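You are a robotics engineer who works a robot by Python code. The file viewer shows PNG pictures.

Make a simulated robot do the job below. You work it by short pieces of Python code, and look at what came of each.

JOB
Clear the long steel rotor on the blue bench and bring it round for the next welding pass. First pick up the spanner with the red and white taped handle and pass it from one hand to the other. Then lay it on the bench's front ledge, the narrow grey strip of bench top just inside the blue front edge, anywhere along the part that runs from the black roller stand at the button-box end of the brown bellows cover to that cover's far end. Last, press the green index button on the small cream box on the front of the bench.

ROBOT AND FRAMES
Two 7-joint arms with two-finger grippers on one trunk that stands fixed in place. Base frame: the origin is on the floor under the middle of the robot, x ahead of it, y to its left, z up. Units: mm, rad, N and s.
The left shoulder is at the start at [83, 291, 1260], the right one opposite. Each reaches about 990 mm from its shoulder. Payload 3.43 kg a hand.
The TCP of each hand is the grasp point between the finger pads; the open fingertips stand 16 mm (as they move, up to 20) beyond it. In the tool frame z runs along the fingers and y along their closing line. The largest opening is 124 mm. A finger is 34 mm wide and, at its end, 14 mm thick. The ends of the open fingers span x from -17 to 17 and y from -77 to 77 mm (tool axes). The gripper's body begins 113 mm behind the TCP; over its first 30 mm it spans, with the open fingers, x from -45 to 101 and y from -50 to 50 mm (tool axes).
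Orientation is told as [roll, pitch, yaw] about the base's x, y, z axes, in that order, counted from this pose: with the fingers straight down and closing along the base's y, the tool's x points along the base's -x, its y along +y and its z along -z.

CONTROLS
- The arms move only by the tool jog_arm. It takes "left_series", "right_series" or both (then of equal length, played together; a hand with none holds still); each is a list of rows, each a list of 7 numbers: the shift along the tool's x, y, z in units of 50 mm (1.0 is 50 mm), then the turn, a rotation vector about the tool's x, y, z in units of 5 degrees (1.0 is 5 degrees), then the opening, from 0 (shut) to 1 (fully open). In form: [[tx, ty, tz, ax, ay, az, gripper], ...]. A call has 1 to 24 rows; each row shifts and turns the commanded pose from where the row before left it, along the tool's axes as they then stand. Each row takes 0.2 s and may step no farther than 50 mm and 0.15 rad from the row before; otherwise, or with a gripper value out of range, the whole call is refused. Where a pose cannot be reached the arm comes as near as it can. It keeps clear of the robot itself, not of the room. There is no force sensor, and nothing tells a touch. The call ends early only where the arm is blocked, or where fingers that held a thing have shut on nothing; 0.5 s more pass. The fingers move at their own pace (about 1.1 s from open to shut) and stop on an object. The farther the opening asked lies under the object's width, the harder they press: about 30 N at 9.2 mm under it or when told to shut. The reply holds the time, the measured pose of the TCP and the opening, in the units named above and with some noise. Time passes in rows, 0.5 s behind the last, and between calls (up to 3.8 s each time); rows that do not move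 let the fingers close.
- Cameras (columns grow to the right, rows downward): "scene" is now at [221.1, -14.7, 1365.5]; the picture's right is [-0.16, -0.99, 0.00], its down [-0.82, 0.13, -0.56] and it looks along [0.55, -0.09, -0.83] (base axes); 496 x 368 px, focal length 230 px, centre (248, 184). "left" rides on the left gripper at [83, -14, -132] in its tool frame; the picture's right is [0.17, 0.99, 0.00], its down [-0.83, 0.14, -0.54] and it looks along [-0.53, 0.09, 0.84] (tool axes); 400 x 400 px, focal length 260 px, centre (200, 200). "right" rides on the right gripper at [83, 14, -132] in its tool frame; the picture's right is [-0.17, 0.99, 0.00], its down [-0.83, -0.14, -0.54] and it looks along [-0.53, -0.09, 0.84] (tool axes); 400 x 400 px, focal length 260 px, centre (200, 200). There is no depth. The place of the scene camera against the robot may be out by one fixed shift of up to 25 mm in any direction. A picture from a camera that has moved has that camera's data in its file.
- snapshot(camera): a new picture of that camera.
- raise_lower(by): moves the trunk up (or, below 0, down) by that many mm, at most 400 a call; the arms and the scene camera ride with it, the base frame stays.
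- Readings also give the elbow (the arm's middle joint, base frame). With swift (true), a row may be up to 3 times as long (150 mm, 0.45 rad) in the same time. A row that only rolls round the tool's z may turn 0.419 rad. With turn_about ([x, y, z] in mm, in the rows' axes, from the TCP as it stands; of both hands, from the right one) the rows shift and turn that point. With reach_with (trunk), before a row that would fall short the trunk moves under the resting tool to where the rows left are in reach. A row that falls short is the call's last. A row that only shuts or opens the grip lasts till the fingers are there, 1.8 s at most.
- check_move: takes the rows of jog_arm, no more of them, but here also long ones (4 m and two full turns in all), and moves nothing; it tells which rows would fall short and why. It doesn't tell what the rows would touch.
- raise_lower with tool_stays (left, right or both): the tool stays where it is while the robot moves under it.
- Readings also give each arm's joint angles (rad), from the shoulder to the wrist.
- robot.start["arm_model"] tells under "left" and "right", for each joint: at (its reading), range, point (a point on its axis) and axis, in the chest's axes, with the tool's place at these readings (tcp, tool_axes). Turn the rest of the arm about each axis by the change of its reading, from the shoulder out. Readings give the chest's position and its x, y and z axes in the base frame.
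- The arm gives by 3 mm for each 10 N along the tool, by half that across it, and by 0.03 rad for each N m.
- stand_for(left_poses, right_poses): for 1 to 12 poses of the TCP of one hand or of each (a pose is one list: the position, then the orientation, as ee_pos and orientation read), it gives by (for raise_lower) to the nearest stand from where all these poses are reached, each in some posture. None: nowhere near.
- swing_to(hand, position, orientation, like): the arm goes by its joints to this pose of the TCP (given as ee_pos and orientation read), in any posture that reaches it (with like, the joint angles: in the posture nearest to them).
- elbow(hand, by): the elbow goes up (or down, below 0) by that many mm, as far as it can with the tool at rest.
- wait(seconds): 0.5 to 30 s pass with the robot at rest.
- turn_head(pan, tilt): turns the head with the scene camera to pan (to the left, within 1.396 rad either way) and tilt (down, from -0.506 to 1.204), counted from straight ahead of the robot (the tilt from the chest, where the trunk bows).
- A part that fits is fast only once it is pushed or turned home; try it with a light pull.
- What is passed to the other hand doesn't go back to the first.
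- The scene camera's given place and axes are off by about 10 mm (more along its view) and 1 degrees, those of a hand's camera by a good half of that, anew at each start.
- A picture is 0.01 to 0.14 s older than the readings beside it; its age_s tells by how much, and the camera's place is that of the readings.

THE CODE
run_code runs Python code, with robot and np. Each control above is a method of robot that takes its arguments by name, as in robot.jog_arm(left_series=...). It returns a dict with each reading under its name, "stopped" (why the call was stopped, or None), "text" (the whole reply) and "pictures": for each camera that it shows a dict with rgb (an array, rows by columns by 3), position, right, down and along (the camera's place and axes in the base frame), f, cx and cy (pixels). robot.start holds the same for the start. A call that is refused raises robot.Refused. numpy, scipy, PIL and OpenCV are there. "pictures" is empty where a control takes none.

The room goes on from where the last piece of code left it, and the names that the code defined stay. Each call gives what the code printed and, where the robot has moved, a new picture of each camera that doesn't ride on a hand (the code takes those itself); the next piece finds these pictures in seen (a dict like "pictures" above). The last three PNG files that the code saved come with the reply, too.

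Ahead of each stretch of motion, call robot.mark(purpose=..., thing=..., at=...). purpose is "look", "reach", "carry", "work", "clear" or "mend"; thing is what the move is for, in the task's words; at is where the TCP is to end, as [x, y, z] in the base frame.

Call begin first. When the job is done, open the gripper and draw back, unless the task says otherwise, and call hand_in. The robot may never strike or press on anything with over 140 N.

Request:
begin()

```text
The code runs in /workdir/runs/start0.
t: 0.0
left_ee_pos: [428.9, 69.4, 1059.8]
left_orientation: [-0.001, 0.002, 0.001]
left_width: 124.2
left_joint angles: [2.522, 0.236, -1.655, 2.08, -1.377, 0.372, -2.848]
left_elbow: [429.8, 350.1, 1415.7]
right_ee_pos: [537.6, -381.1, 1070.8]
right_orientation: [0.0, 0.0, 0.0]
right_width: 124.1
right_joint angles: [-0.162, 2.461, 0.613, 1.901, -1.068, 0.515, 2.597]
right_elbow: [301.6, -518.5, 1486.2]
trunk travel left (down, up): [-417.0, 174.0]
chest position: [66.0, -0.6, 1270.1]
chest axes: [[0.8672, 0.0, -0.498], [0.0, 1.0, 0.0], [0.498, 0.0, 0.8672]]
head pan, tilt: [-0.157, 0.977]
at 0 s; pictures: scene
```

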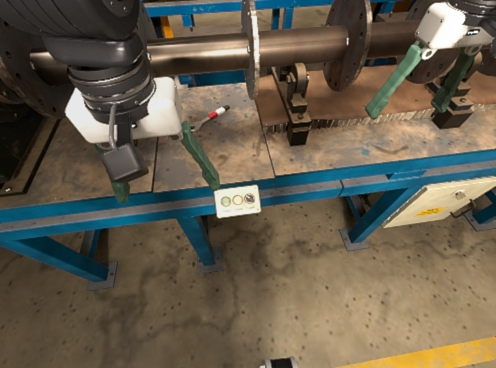

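```python
import numpy as np, json
from PIL import Image
print(robot.start.keys())
print(robot.start['arm_model'])
def save(p,name,scale=2):
    im=Image.fromarray(np.asarray(p['rgb']).astype(np.uint8))
    im=im.resize((im.width*scale,im.height*scale),Image.LANCZOS); im.save(name)
P={}
for c in ['scene','left','right']:
    r=robot.snapshot(camera=c)
    p=r['pictures'][c]; P[c]=p
    print(c,{k:v for k,v in p.items() if k!='rgb'})
    save(p,c+'0.png',3 if c=='scene' else 2)
```

```text
dict_keys(['stopped', 'text', 't', 'left_ee_pos', 'left_orientation', 'left_width', 'left_joint angles', 'left_elbow', 'right_ee_pos', 'right_orientation', 'right_width', 'right_joint angles', 'right_elbow', 'trunk travel left (down, up)', 'chest position', 'chest axes', 'head pan, tilt', 'pictures', 'arm_model'])
{'left': {'at': [2.52218, 0.23649, -1.65475, 2.08096, -1.37672, 0.37263, -2.8482], 'range': [[-1.15192, 2.96706], [-0.40143, 2.56563], [-2.56563, 2.56563], [0.03491, 2.51327], [-1.46608, 1.46608], [-2.00713, 2.00713], [-3.00197, 3.00197]], 'point': [[20.0, 216.0, 0.0], [20.0, 291.0, 0.0], [85.2, 318.0, 91.4], [243.7, 350.0, 309.1], [235.9, 77.5, 261.2], [297.4, 69.1, 210.3], [324.8, 69.1, 162.6]], 'axis': [[0.0, -1.0, 0.0], [-0.8142, 0.0, 0.5806], [-0.5644, -0.2342, -0.7915], [0.7999, 0.0816, -0.5945], [-0.5921, 0.2686, -0.7598], [0.2501, 0.9575, 0.1436], [-0.4979, 0.0, 0.8672]], 'slides': [False, False, False, False, False, False, False], 'tcp': [419.4, 69.1, -2.2], 'tool_axes': [[-0.8672, -0.0008, -0.4979], [-0.0007, 1.0, -0.0004], [0.4979, 0.0, -0.8672]]}, 'right': {'at': [-0.16301, 2.46057, 0.61313, 1.90084, -1.06901, 0.51522, 2.5974], 'range': [[-1.15192, 2.96706], [-0.40143, 2.56563], [-2.56563, 2.56563], [0.03491, 2.51327], [-1.46608, 1.46608], [-2.00713, 2.00713], [-3.00197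, 3.00197]], 'point': [[20.0, -216.1, 0.0], [20.0, -291.0, 0.0], [34.6, -363.6, 88.5], [96.3, -518.9, 302.2], [323.1, -361.0, 318.0], [387.2, -381.5, 274.3], [414.6, -381.5, 226.6]], 'axis': [[0.0, -1.0, 0.0], [-0.9867, 0.0, 0.1623], [0.1261, -0.6295, 0.7667], [-0.4842, 0.6355, 0.6014], [0.3998, -0.4507, 0.7981], [0.4494, 0.8553, 0.2579], [0.4982, -0.0003, -0.8671]], 'slides': [False, False, False, False, False, False, False], 'tcp': [509.3, -381.6, 61.9], 'tool_axes': [[-0.8671, 0.0004, -0.4982], [0.0005, 1.0, -0.0001], [0.4982, -0.0003, -0.8671]]}}
scene {'position': array([ 221.1,  -14.7, 1365.5]), 'right': array([-0.1569, -0.9876,  0.    ]), 'down': array([-0.8184,  0.13  , -0.5597]), 'along': array([ 0.5528, -0.0878, -0.8287]), 'f': 230.0, 'cx': 248.0, 'cy': 184.0, 'age_s': 0.014}
left {'position': array([ 345.9,   55.4, 1192.4]), 'right': array([-1.674e-01,  9.858e-01,  7.000e-04]), 'down': array([0.8311, 0.1407, 0.538 ]), 'along': array([ 0.5303,  0.0907, -0.8429]), 'f': 259.7, 'cx': 200.0, 'cy': 200.0, 'age_s': 0.039}
right {'position': array([ 454.4, -367.7, 1201. ]), 'right': array([1.650e-01, 9.863e-01, 1.000e-04]), 'down': array([ 0.83  , -0.1389,  0.5402]), 'along': array([ 0.5328, -0.089 , -0.8415]), 'f': 259.7, 'cx': 200.0, 'cy': 200.0, 'age_s': 0.037}
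at 0 s; pictures: scene0.png, left0.png, right0.png
```

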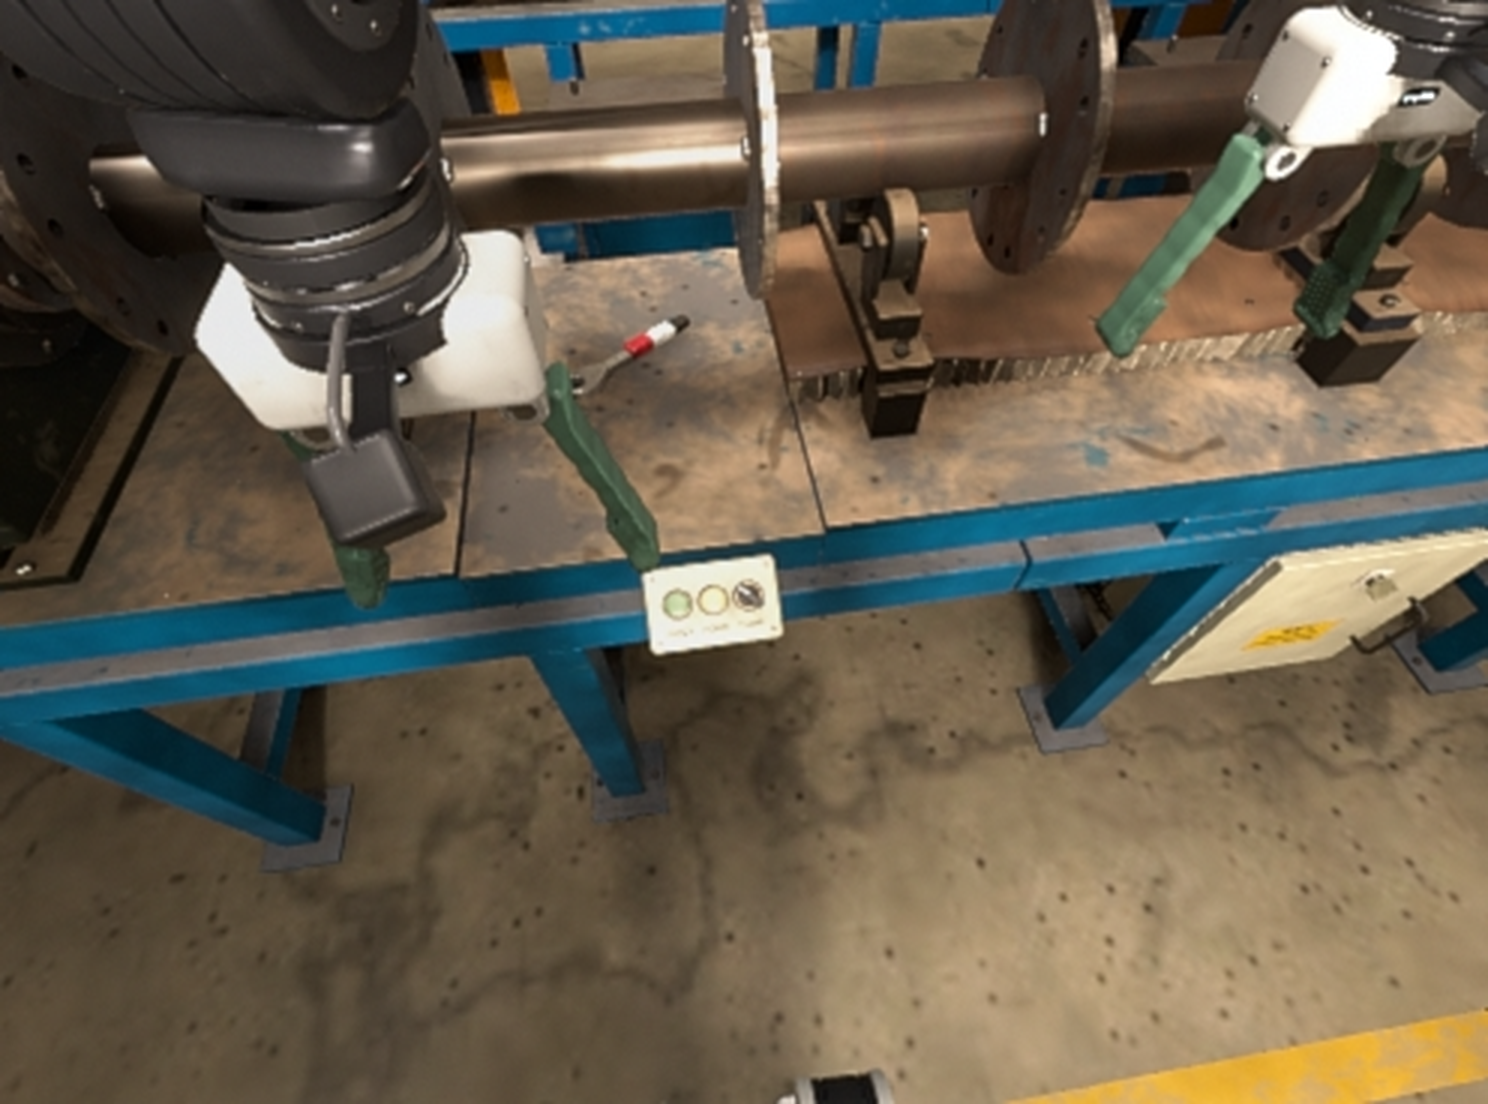

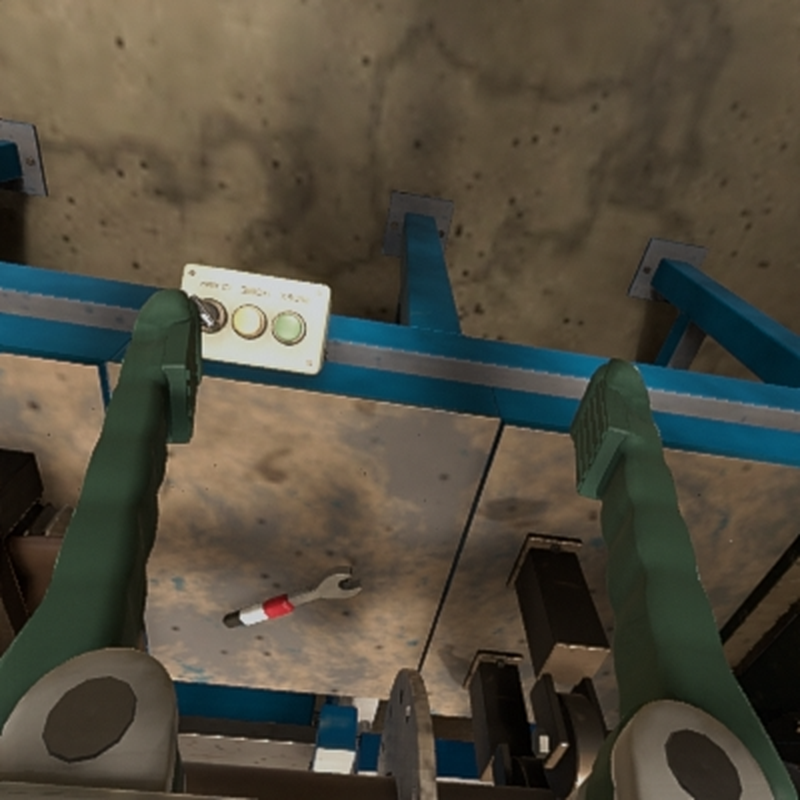

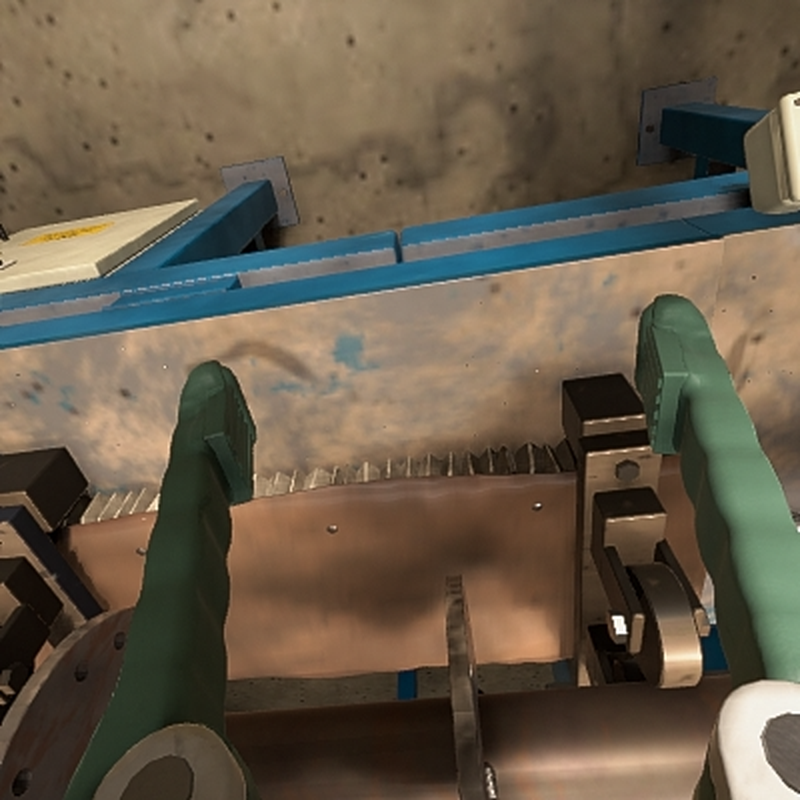

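```python
def crop(p,box,name,scale=8):
    im=Image.fromarray(np.asarray(p['rgb']).astype(np.uint8)).crop(box)
    im=im.resize((im.width*scale,im.height*scale),Image.BICUBIC); im.save(name)
def ray(p,u,v):
    d=np.array(p['along'])+np.array(p['right'])*(u-p['cx'])/p['f']+np.array(p['down'])*(v-p['cy'])/p['f']
    return np.array(p['position'],float),d/np.linalg.norm(d)
def tri(*obs):
    A=np.zeros((3,3));b=np.zeros(3);rs=[]
    for p,u,v in obs:
        o,d=ray(p,u,v);M=np.eye(3)-np.outer(d,d);A+=M;b+=M@o;rs.append((o,M))
    x=np.linalg.solve(A,b)
    return x.round(1),[round(float(np.linalg.norm(M@(x-o))),1) for o,M in rs]
def onz(p,u,v,z):
    o,d=ray(p,u,v);return (o+d*(z-o[2])/d[2]).round(1)
def proj(p,x):
    q=np.array(x)-p['position'];z=q@p['along']
    return np.array([p['cx']+p['f']*(q@p['right'])/z,p['cy']+p['f']*(q@p['down'])/z]).round(1)
crop(P['scene'],(170,80,330,230),'a.png',7)
crop(P['left'],(80,120,210,330),'b.png',6)
crop(P['scene'],(250,50,496,230),'c.png',6)
```

```text
at 0 s; pictures: a.png, b.png, c.png
```

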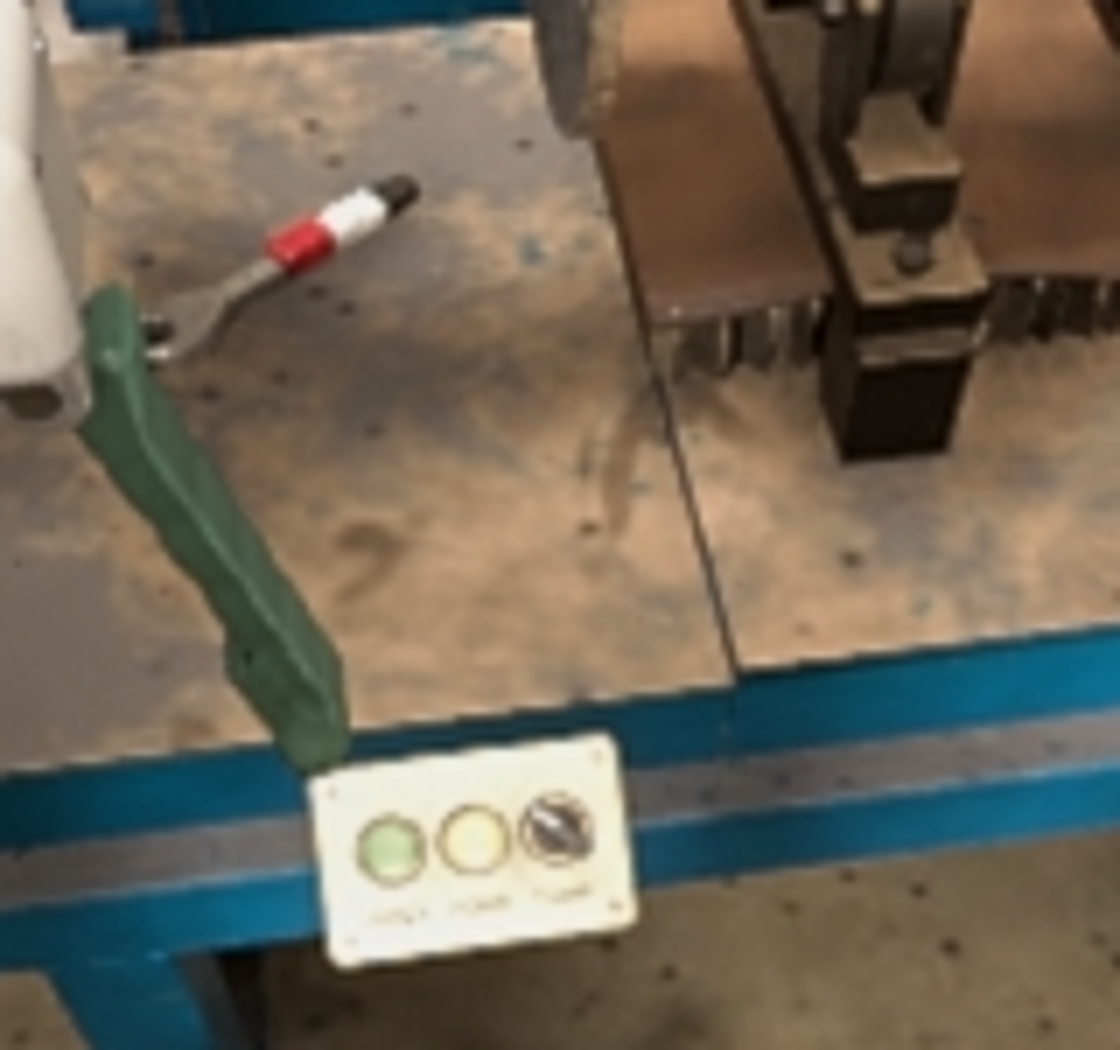

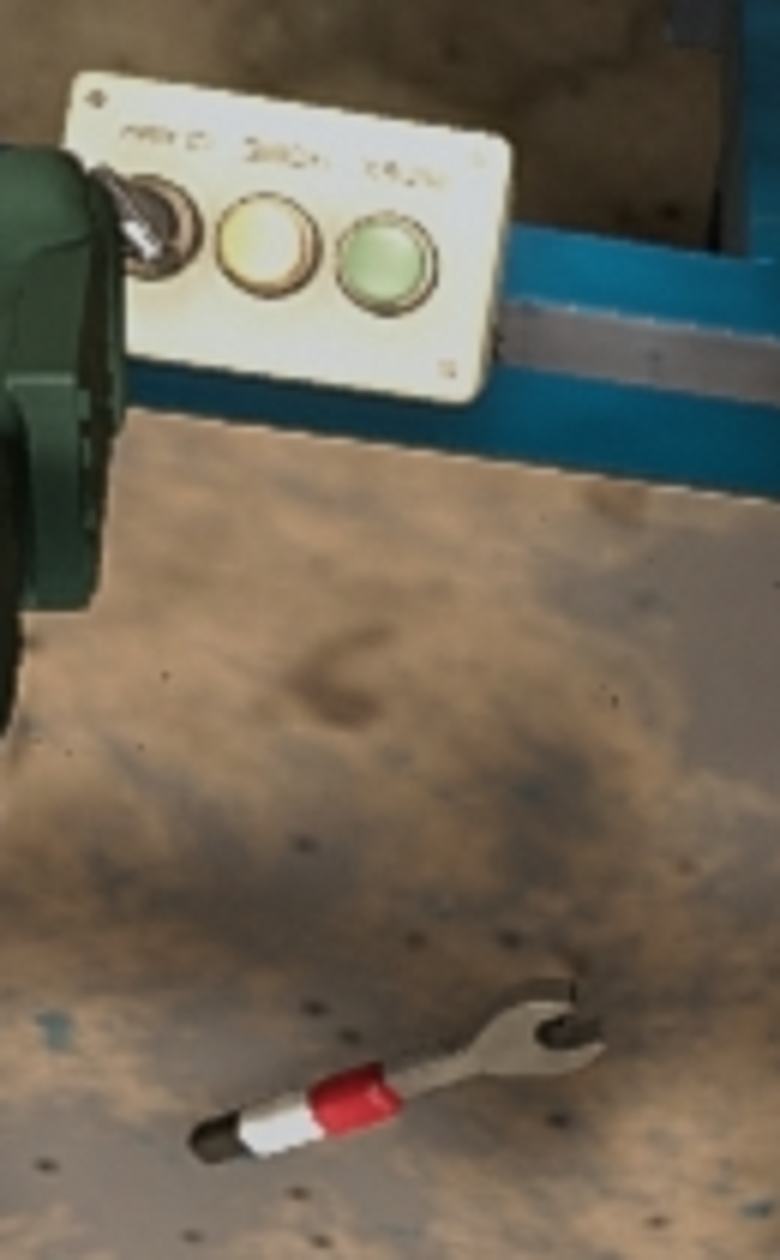

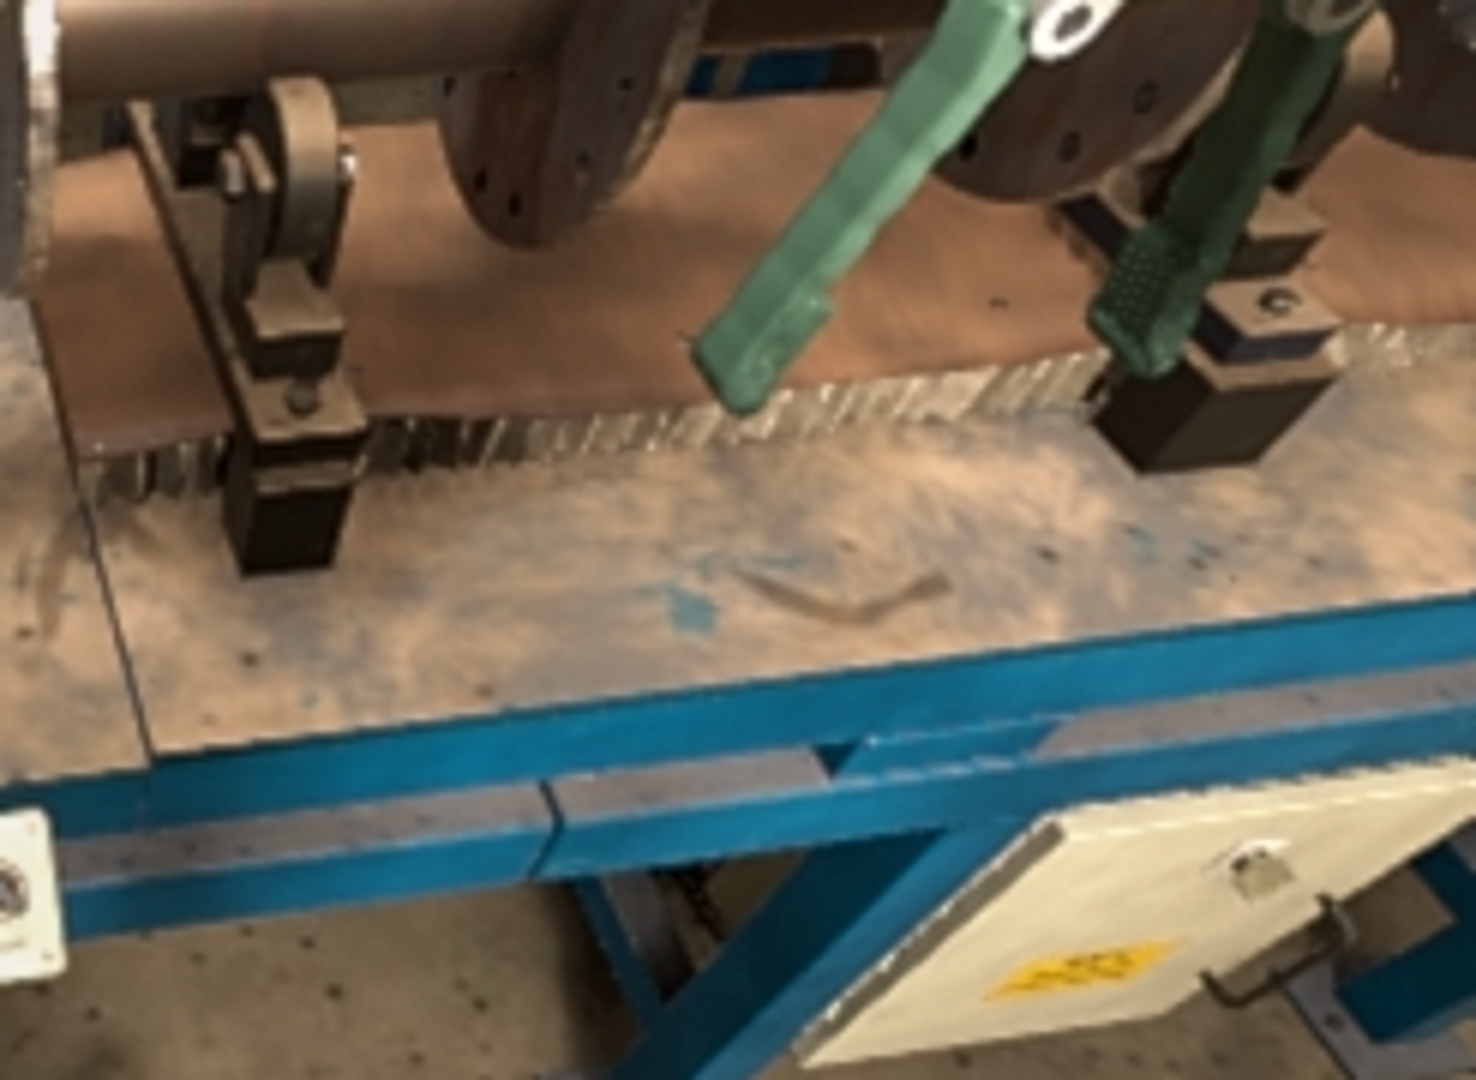

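```python
S,L,R=P['scene'],P['left'],P['right']
a=lambda x,y:(S,170+x/7,80+y/7)
b=lambda x,y:(L,80+x/6,120+y/6)
c=lambda x,y:(S,250+x/6,50+y/6)
r2=lambda x,y:(R,x/2,y/2)
l2=lambda x,y:(L,x/2,y/2)
s3=lambda x,y:(S,x/3,y/3)
print('green',tri(a(391,850),b(385,262)))
print('yellow',tri(a(474,840),b(266,244)))
print('screw TL',tri(a(333,792),b(447,369)))
print('screw BL',tri(a(353,941),b(479,158)))
print('screw BR',tri(a(616,906),b(96,98)))
print('red',tri(a(300,245),b(355,1100)))
print('white',tri(a(352,216),b(280,1125)))
print('end',tri(a(415,187),b(190,1143)))
print('jaw',tri(a(175,328),b(536,1035)))
print('blue spot',tri(a(531,247),b(55,1027)))
print('spot',tri(a(318,292),b(313,1006)), tri(a(346,309),b(349,1035)),tri(a(334,161),b(298,1192)),tri(a(311,125),b(321,1241)),tri(a(374,429),b(303,845)))
print('seam front',tri(s3(457,575),l2(503,421)))
print('seam2 front',tri(c(150,760),r2(724,238)), tri(c(150,760),r2(724,238),l2(104,364)))
print('bluepatch',tri(c(692,610),r2(348,350)))
print('stand',tri(c(243,575),r2(621,373)),tri(c(333,568),r2(563,381)))
print('bolt',tri(c(303,398),r2(627,470)))
print('beam gap',tri(c(545,783),r2(400,262)),tri(c(562,822),r2(398,246)),tri(c(533,875),r2(396,232)))
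print('spot',tri(c(485,691),r2(494,288)),tri(c(250,659),r2(635,316)))
print('stain',tri(c(945,580),r2(222,358)),tri(c(738,575),r2(312,378)))
crop(R,(150,30,400,260),'a.png',5)
crop(R,(0,80,200,300),'b.png',5)
```

```text
green (array([528.3,  -2.4, 828.8]), [4.2, 4.2])
yellow (array([533.9, -34.9, 817.9]), [4.3, 4.3])
screw TL (array([552.8,  16.5, 836.2]), [4.3, 4.3])
screw BL (array([503.9,  16.7, 808.1]), [3.5, 3.5])
screw BR (array([515.2, -89.1, 782.6]), [3.9, 3.9])
red (array([935.9,   3.4, 785.5]), [5.3, 5.3])
white (array([948.6, -26.2, 791.5]), [4.8, 4.8])
end (array([963.8, -62.7, 794.1]), [5.0, 5.0])
jaw (array([892.3,  73.9, 776.4]), [4.6, 4.6])
blue spot (array([ 916.7, -120.1,  781.7]), [6.5, 6.5])
spot (array([824.8,  -6.1, 836.8]), [12.7, 12.7]) (array([946.4, -11.8, 737.8]), [3.1, 3.1]) (array([1021.7,  -20.8,  774.2]), [4.6, 4.6]) (array([1063.9,  -10. ,  770.4]), [4.0, 4.0]) (array([781.3, -21.4, 794.6]), [6.0, 6.0])
seam front (array([ 402.8,   86.3, 1104.7]), [0.3, 0.3])
seam2 front (array([ 596. , -154. ,  822.5]), [0.4, 0.4]) (array([ 595.3, -152.7,  817.1]), [4.4, 2.4, 6.3])
bluepatch (array([ 627.8, -436.8,  846.4]), [0.2, 0.2])
stand (array([ 692.3, -224.7,  836.2]), [2.6, 2.6]) (array([ 690.1, -271.8,  837.4]), [1.5, 1.5])
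bolt (array([ 720.4, -248.4,  922.1]), [4.4, 4.4])
beam gap (array([ 604.7, -391.2,  734.6]), [2.6, 2.6]) (array([ 587.4, -393.2,  727.5]), [2.4, 2.4]) (array([ 589. , -396.3,  668.8]), [3.4, 3.4])
spot (array([ 601.2, -321.9,  836.1]), [0.7, 0.7]) (array([ 644. , -215.7,  830. ]), [0.6, 0.6])
stain (array([ 586.2, -508.5,  905.2]), [5.2, 5.2]) (array([ 646.8, -470.4,  846.6]), [0.2, 0.2])
at 0 s; pictures: a.png, b.png
```

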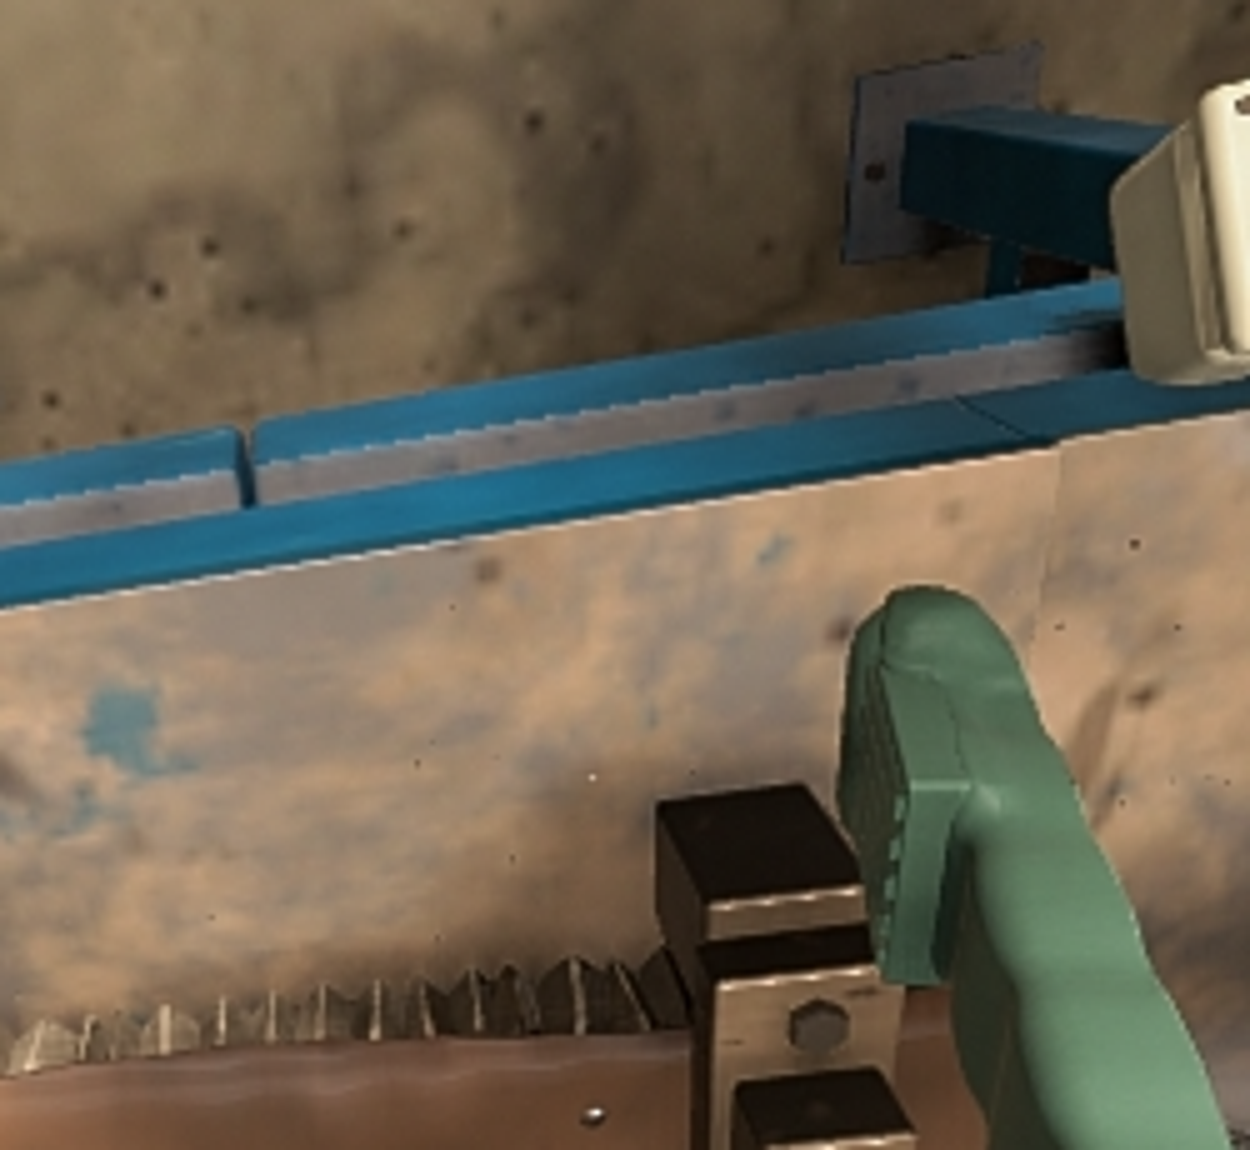

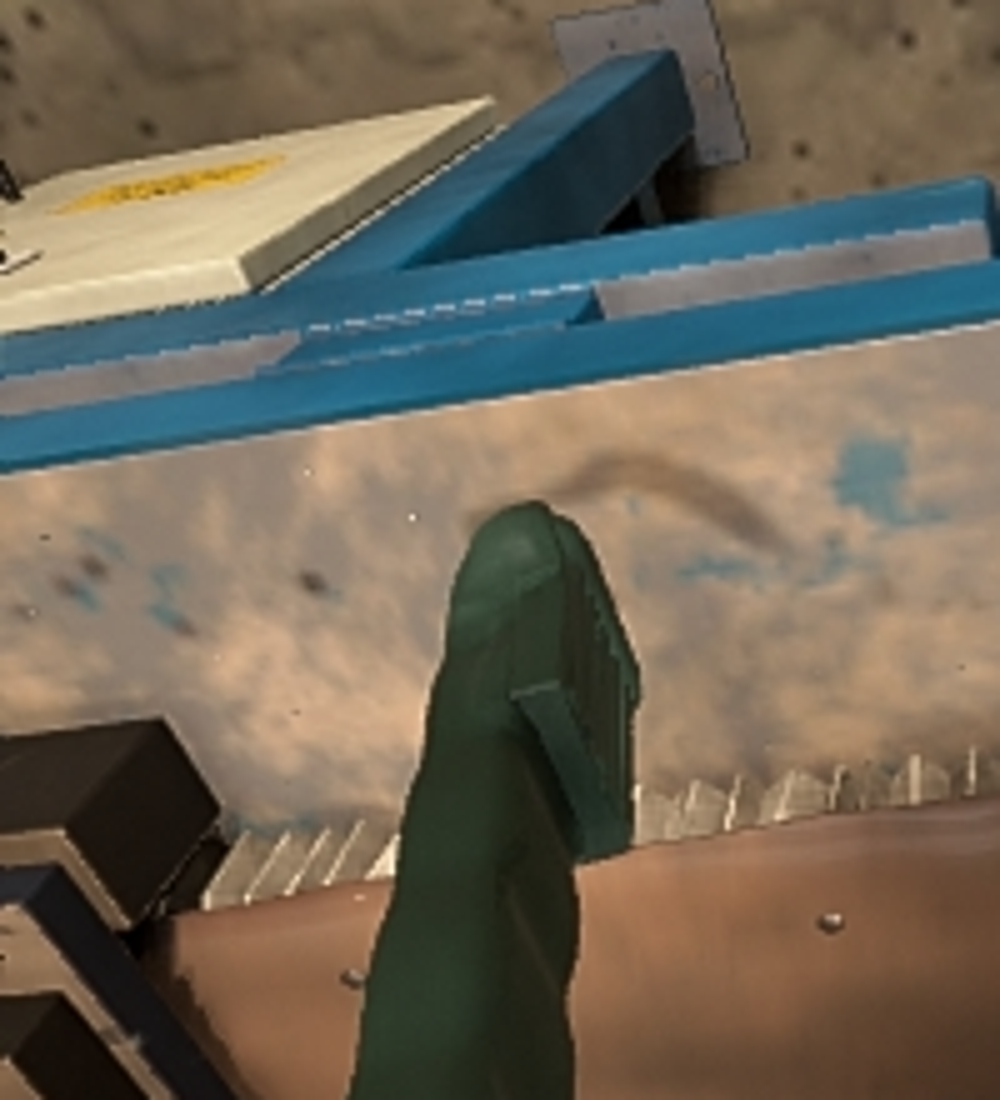

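```python
crop(S,(130,0,400,130),'a.png',5)
crop(L,(60,250,330,400),'b.png',5)
crop(R,(100,250,400,400),'c.png',5)
for z in (820,835,850):
    print(z,'red',onz(*a(300,245),z),onz(*b(355,1100),z),'end',onz(*a(415,187),z),onz(*b(190,1143),z),'jaw',onz(*b(600,1030),z))
```

```text
820 red [899.9   5.2 820. ] [878.9   5.5 820. ] end [936.9 -58.2 820. ] [916.3 -56.6 820. ] jaw [822.9  92.1 820. ]
835 red [881.3   4.6 835. ] [857.4   7.5 835. ] end [917.2 -57.  835. ] [893.4 -52.1 835. ] jaw [803.7  90.7 835. ]
850 red [862.6   4.1 850. ] [835.9   9.5 850. ] end [897.5 -55.8 850. ] [870.4 -47.6 850. ] jaw [784.5  89.2 850. ]
at 0 s; pictures: a.png, b.png, c.png
```

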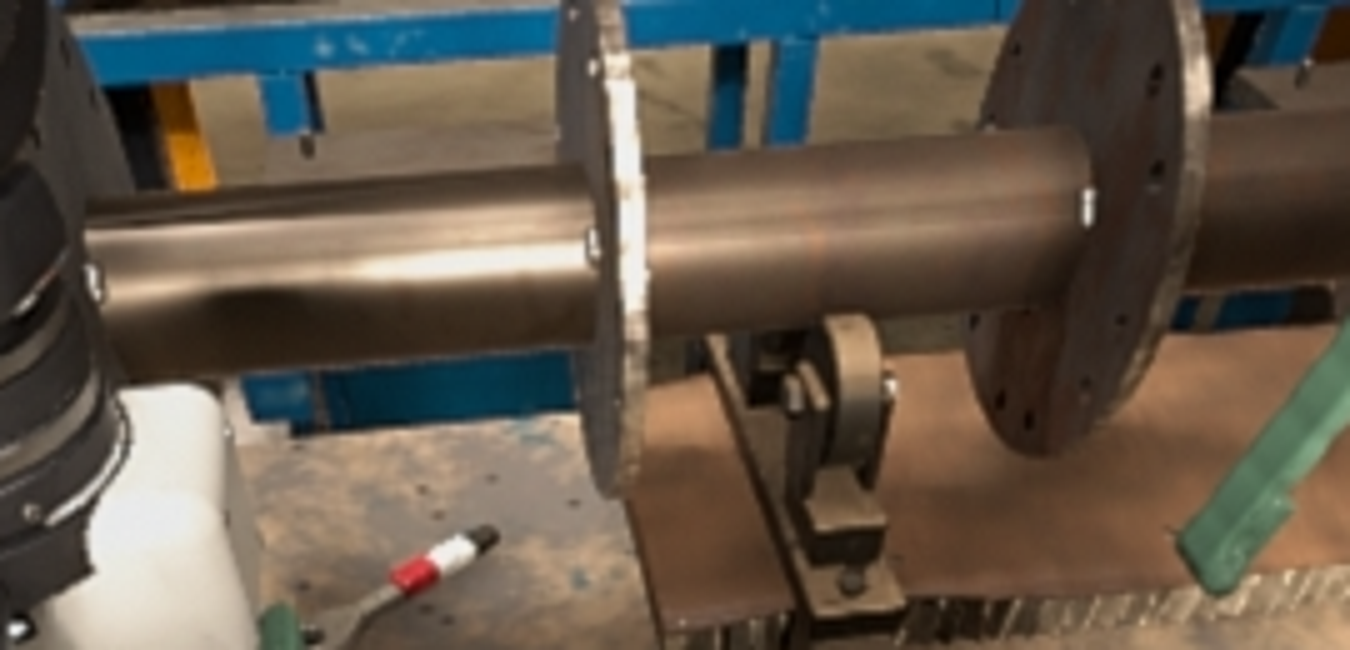

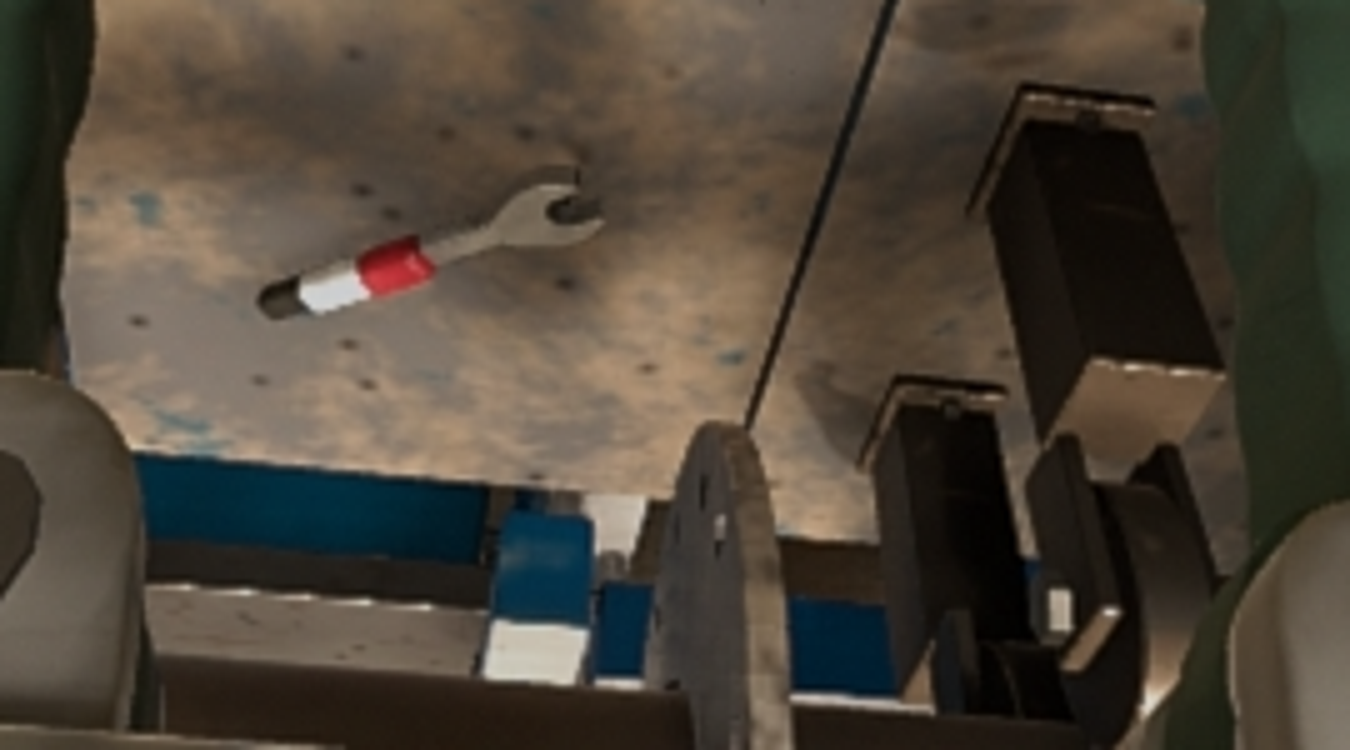

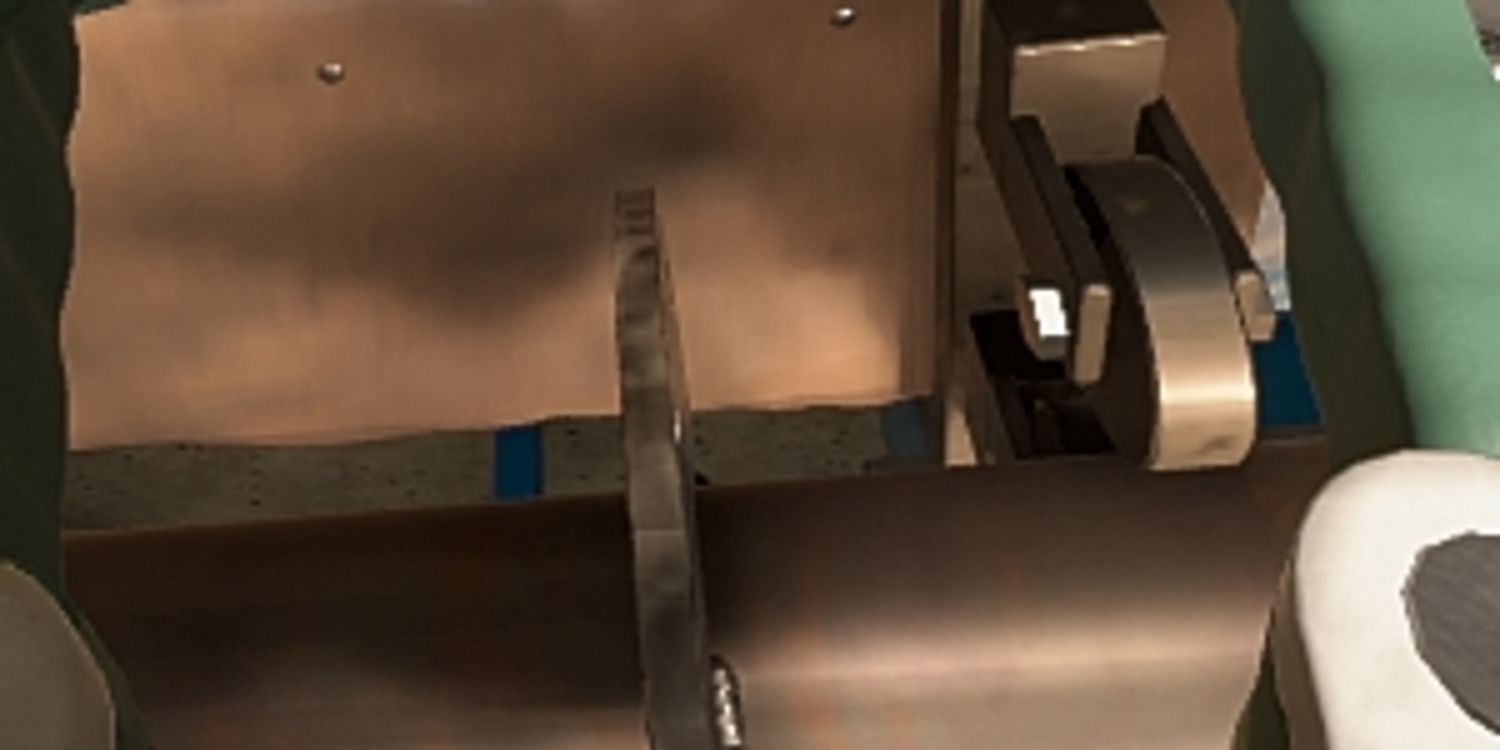

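```python
a=lambda x,y:(S,130+x/5,y/5)
b=lambda x,y:(L,60+x/5,250+y/5)
c=lambda x,y:(R,100+x/5,250+y/5)
def ang(o):
    p,d=ray(*o); return p[[0,2]],round(np.degrees(np.arctan2(d[2],d[0])),2), round(d[1]/np.hypot(d[0],d[2]),3)
for n,o in [('top',a(150,195)),('top',a(550,166)),('top',a(980,132)),('bot',a(230,377)),('bot',a(570,349)),('bot',a(960,312)),('Lb',b(170,657)),('Lb',b(640,691)),('Lb',b(930,715)),('Rb',c(70,532)),('Rb',c(620,492)),('Rb',c(1300,438)),
 ('disc bot',a(612,497)),('disc bot2',a(1037,455)),('Ldisc',b(722,423)),('Rdisc',c(636,188)),('discfront',a(625,200)),('discfront2',a(1200,100)),('hub0',a(92,285)),('hub1',a(592,245)),('hub2',a(1088,205)),('Ldiscfront',b(770,720)),('Lhub',b(692,720)),('Rdiscfront',c(678,720))]:
    print(n,ang(o))
print(tri(a(1088,205),c(725,705)))
print('roller top',tri(a(850,316),c(1200,466)))
for o in [b(1022,85),b(1153,100),b(968,212),b(897,377),b(858,465),b(140,452),b(870,543)]: print(onz(*o,835))
```

```text
top (array([ 221.1, 1365.5]), np.float64(-22.86), np.float64(0.17))
top (array([ 221.1, 1365.5]), np.float64(-22.87), np.float64(-0.117))
top (array([ 221.1, 1365.5]), np.float64(-22.77), np.float64(-0.445))
bot (array([ 221.1, 1365.5]), np.float64(-29.73), np.float64(0.141))
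bot (array([ 221.1, 1365.5]), np.float64(-29.8), np.float64(-0.122))
bot (array([ 221.1, 1365.5]), np.float64(-29.68), np.float64(-0.441))
Lb (array([ 345.9, 1192.4]), np.float64(-21.62), np.float64(-0.168))
Lb (array([ 345.9, 1192.4]), np.float64(-21.67), np.float64(0.12))
Lb (array([ 345.9, 1192.4]), np.float64(-21.61), np.float64(0.308))
Rb (array([ 454.4, 1201. ]), np.float64(-27.83), np.float64(-0.451))
Rb (array([ 454.4, 1201. ]), np.float64(-27.53), np.float64(-0.067))
Rb (array([ 454.4, 1201. ]), np.float64(-27.33), np.float64(0.368))
disc bot (array([ 221.1, 1365.5]), np.float64(-36.21), np.float64(-0.147))
disc bot2 (array([ 221.1, 1365.5]), np.float64(-36.21), np.float64(-0.514))
Ldisc (array([ 345.9, 1192.4]), np.float64(-30.48), np.float64(0.162))
Rdisc (array([ 454.4, 1201. ]), np.float64(-38.46), np.float64(-0.031))
discfront (array([ 221.1, 1365.5]), np.float64(-24.28), np.float64(-0.171))
discfront2 (array([ 221.1, 1365.5]), np.float64(-22.19), np.float64(-0.619))
hub0 (array([ 221.1, 1365.5]), np.float64(-25.85), np.float64(0.225))
hub1 (array([ 221.1, 1365.5]), np.float64(-25.84), np.float64(-0.144))
hub2 (array([ 221.1, 1365.5]), np.float64(-25.82), np.float64(-0.54))
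Ldiscfront (array([ 345.9, 1192.4]), np.float64(-21.11), np.float64(0.203))
Lhub (array([ 345.9, 1192.4]), np.float64(-20.94), np.float64(0.154))
Rdiscfront (array([ 454.4, 1201. ]), np.float64(-20.43), np.float64(-0.046))
(array([ 821.1, -375. , 1068.5]), [6.2, 6.2])
roller top (array([ 806.1, -249.6, 1029.5]), [5.0, 5.0])
[702.9 244.  835. ]
[702.4 297.5 835. ]
[780.2 244.3 835. ]
[901.4 244.3 835. ]
[978.6 243.8 835. ]
[1026.5 -111.8  835. ]
[1052.   267.9  835. ]
at 0 s; pictures: none, as the robot has not moved
```

```python
from scipy.spatial.transform import Rotation as Rot
from PIL import ImageDraw
R0=np.diag([-1.,1,-1])
def Rof(o): return Rot.from_euler('xyz',o).as_matrix()@R0
def ori(Rm): return Rot.from_matrix(Rm@R0.T).as_euler('xyz')
def overlay(p,box,segs,name,scale=5,pts=[]):
    im=Image.fromarray(np.asarray(p['rgb']).astype(np.uint8)).crop(box)
    im=im.resize((im.width*scale,im.height*scale),Image.BICUBIC); d=ImageDraw.Draw(im)
    f=lambda x:tuple((proj(p,x)-box[:2])*scale)
    for s in segs: d.line([f(s[0]),f(s[1])],fill=s[2] if len(s)>2 else 'red')
    for x in pts:
        u,v=f(x); d.ellipse([u-3,v-3,u+3,v+3],outline='cyan')
    im.save(name)
def boxsegs(lo,hi,T,col='red'):
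    import itertools
    cs=[np.array(c) for c in itertools.product(*zip(lo,hi))]
    return [(T(a),T(b),col) for i,a in enumerate(cs) for b in cs[i+1:] if (a!=b).sum()==1]
st=robot.start
for h,box,n in (('left',(40,0,240,220),'a.png'),('right',(350,0,496,140),'b.png')):
    p0=np.array(st[h+'_ee_pos']);Rm=Rof(st[h+'_orientation']);T=lambda x:p0+Rm@x
    segs=boxsegs((-17,-77,0),(17,-62,16),T)+boxsegs((-17,62,0),(17,77,16),T)+boxsegs((-35,-60,-180),(35,60,-125),T,'yellow')
    for z in (-190,-245):
        cs=[T(np.array([40*np.cos(t),40*np.sin(t),z])) for t in np.linspace(0,2*np.pi,25)]
        segs+=[(cs[i],cs[i+1],'cyan') for i in range(24)]
    overlay(S,box,segs,n,5 if h=='left' else 7)
    if h=='left': overlay(L,(0,100,400,400),segs[:24],'c.png',3,pts=[p0])
```

```text
at 0 s; pictures: a.png, c.png, b.png
```

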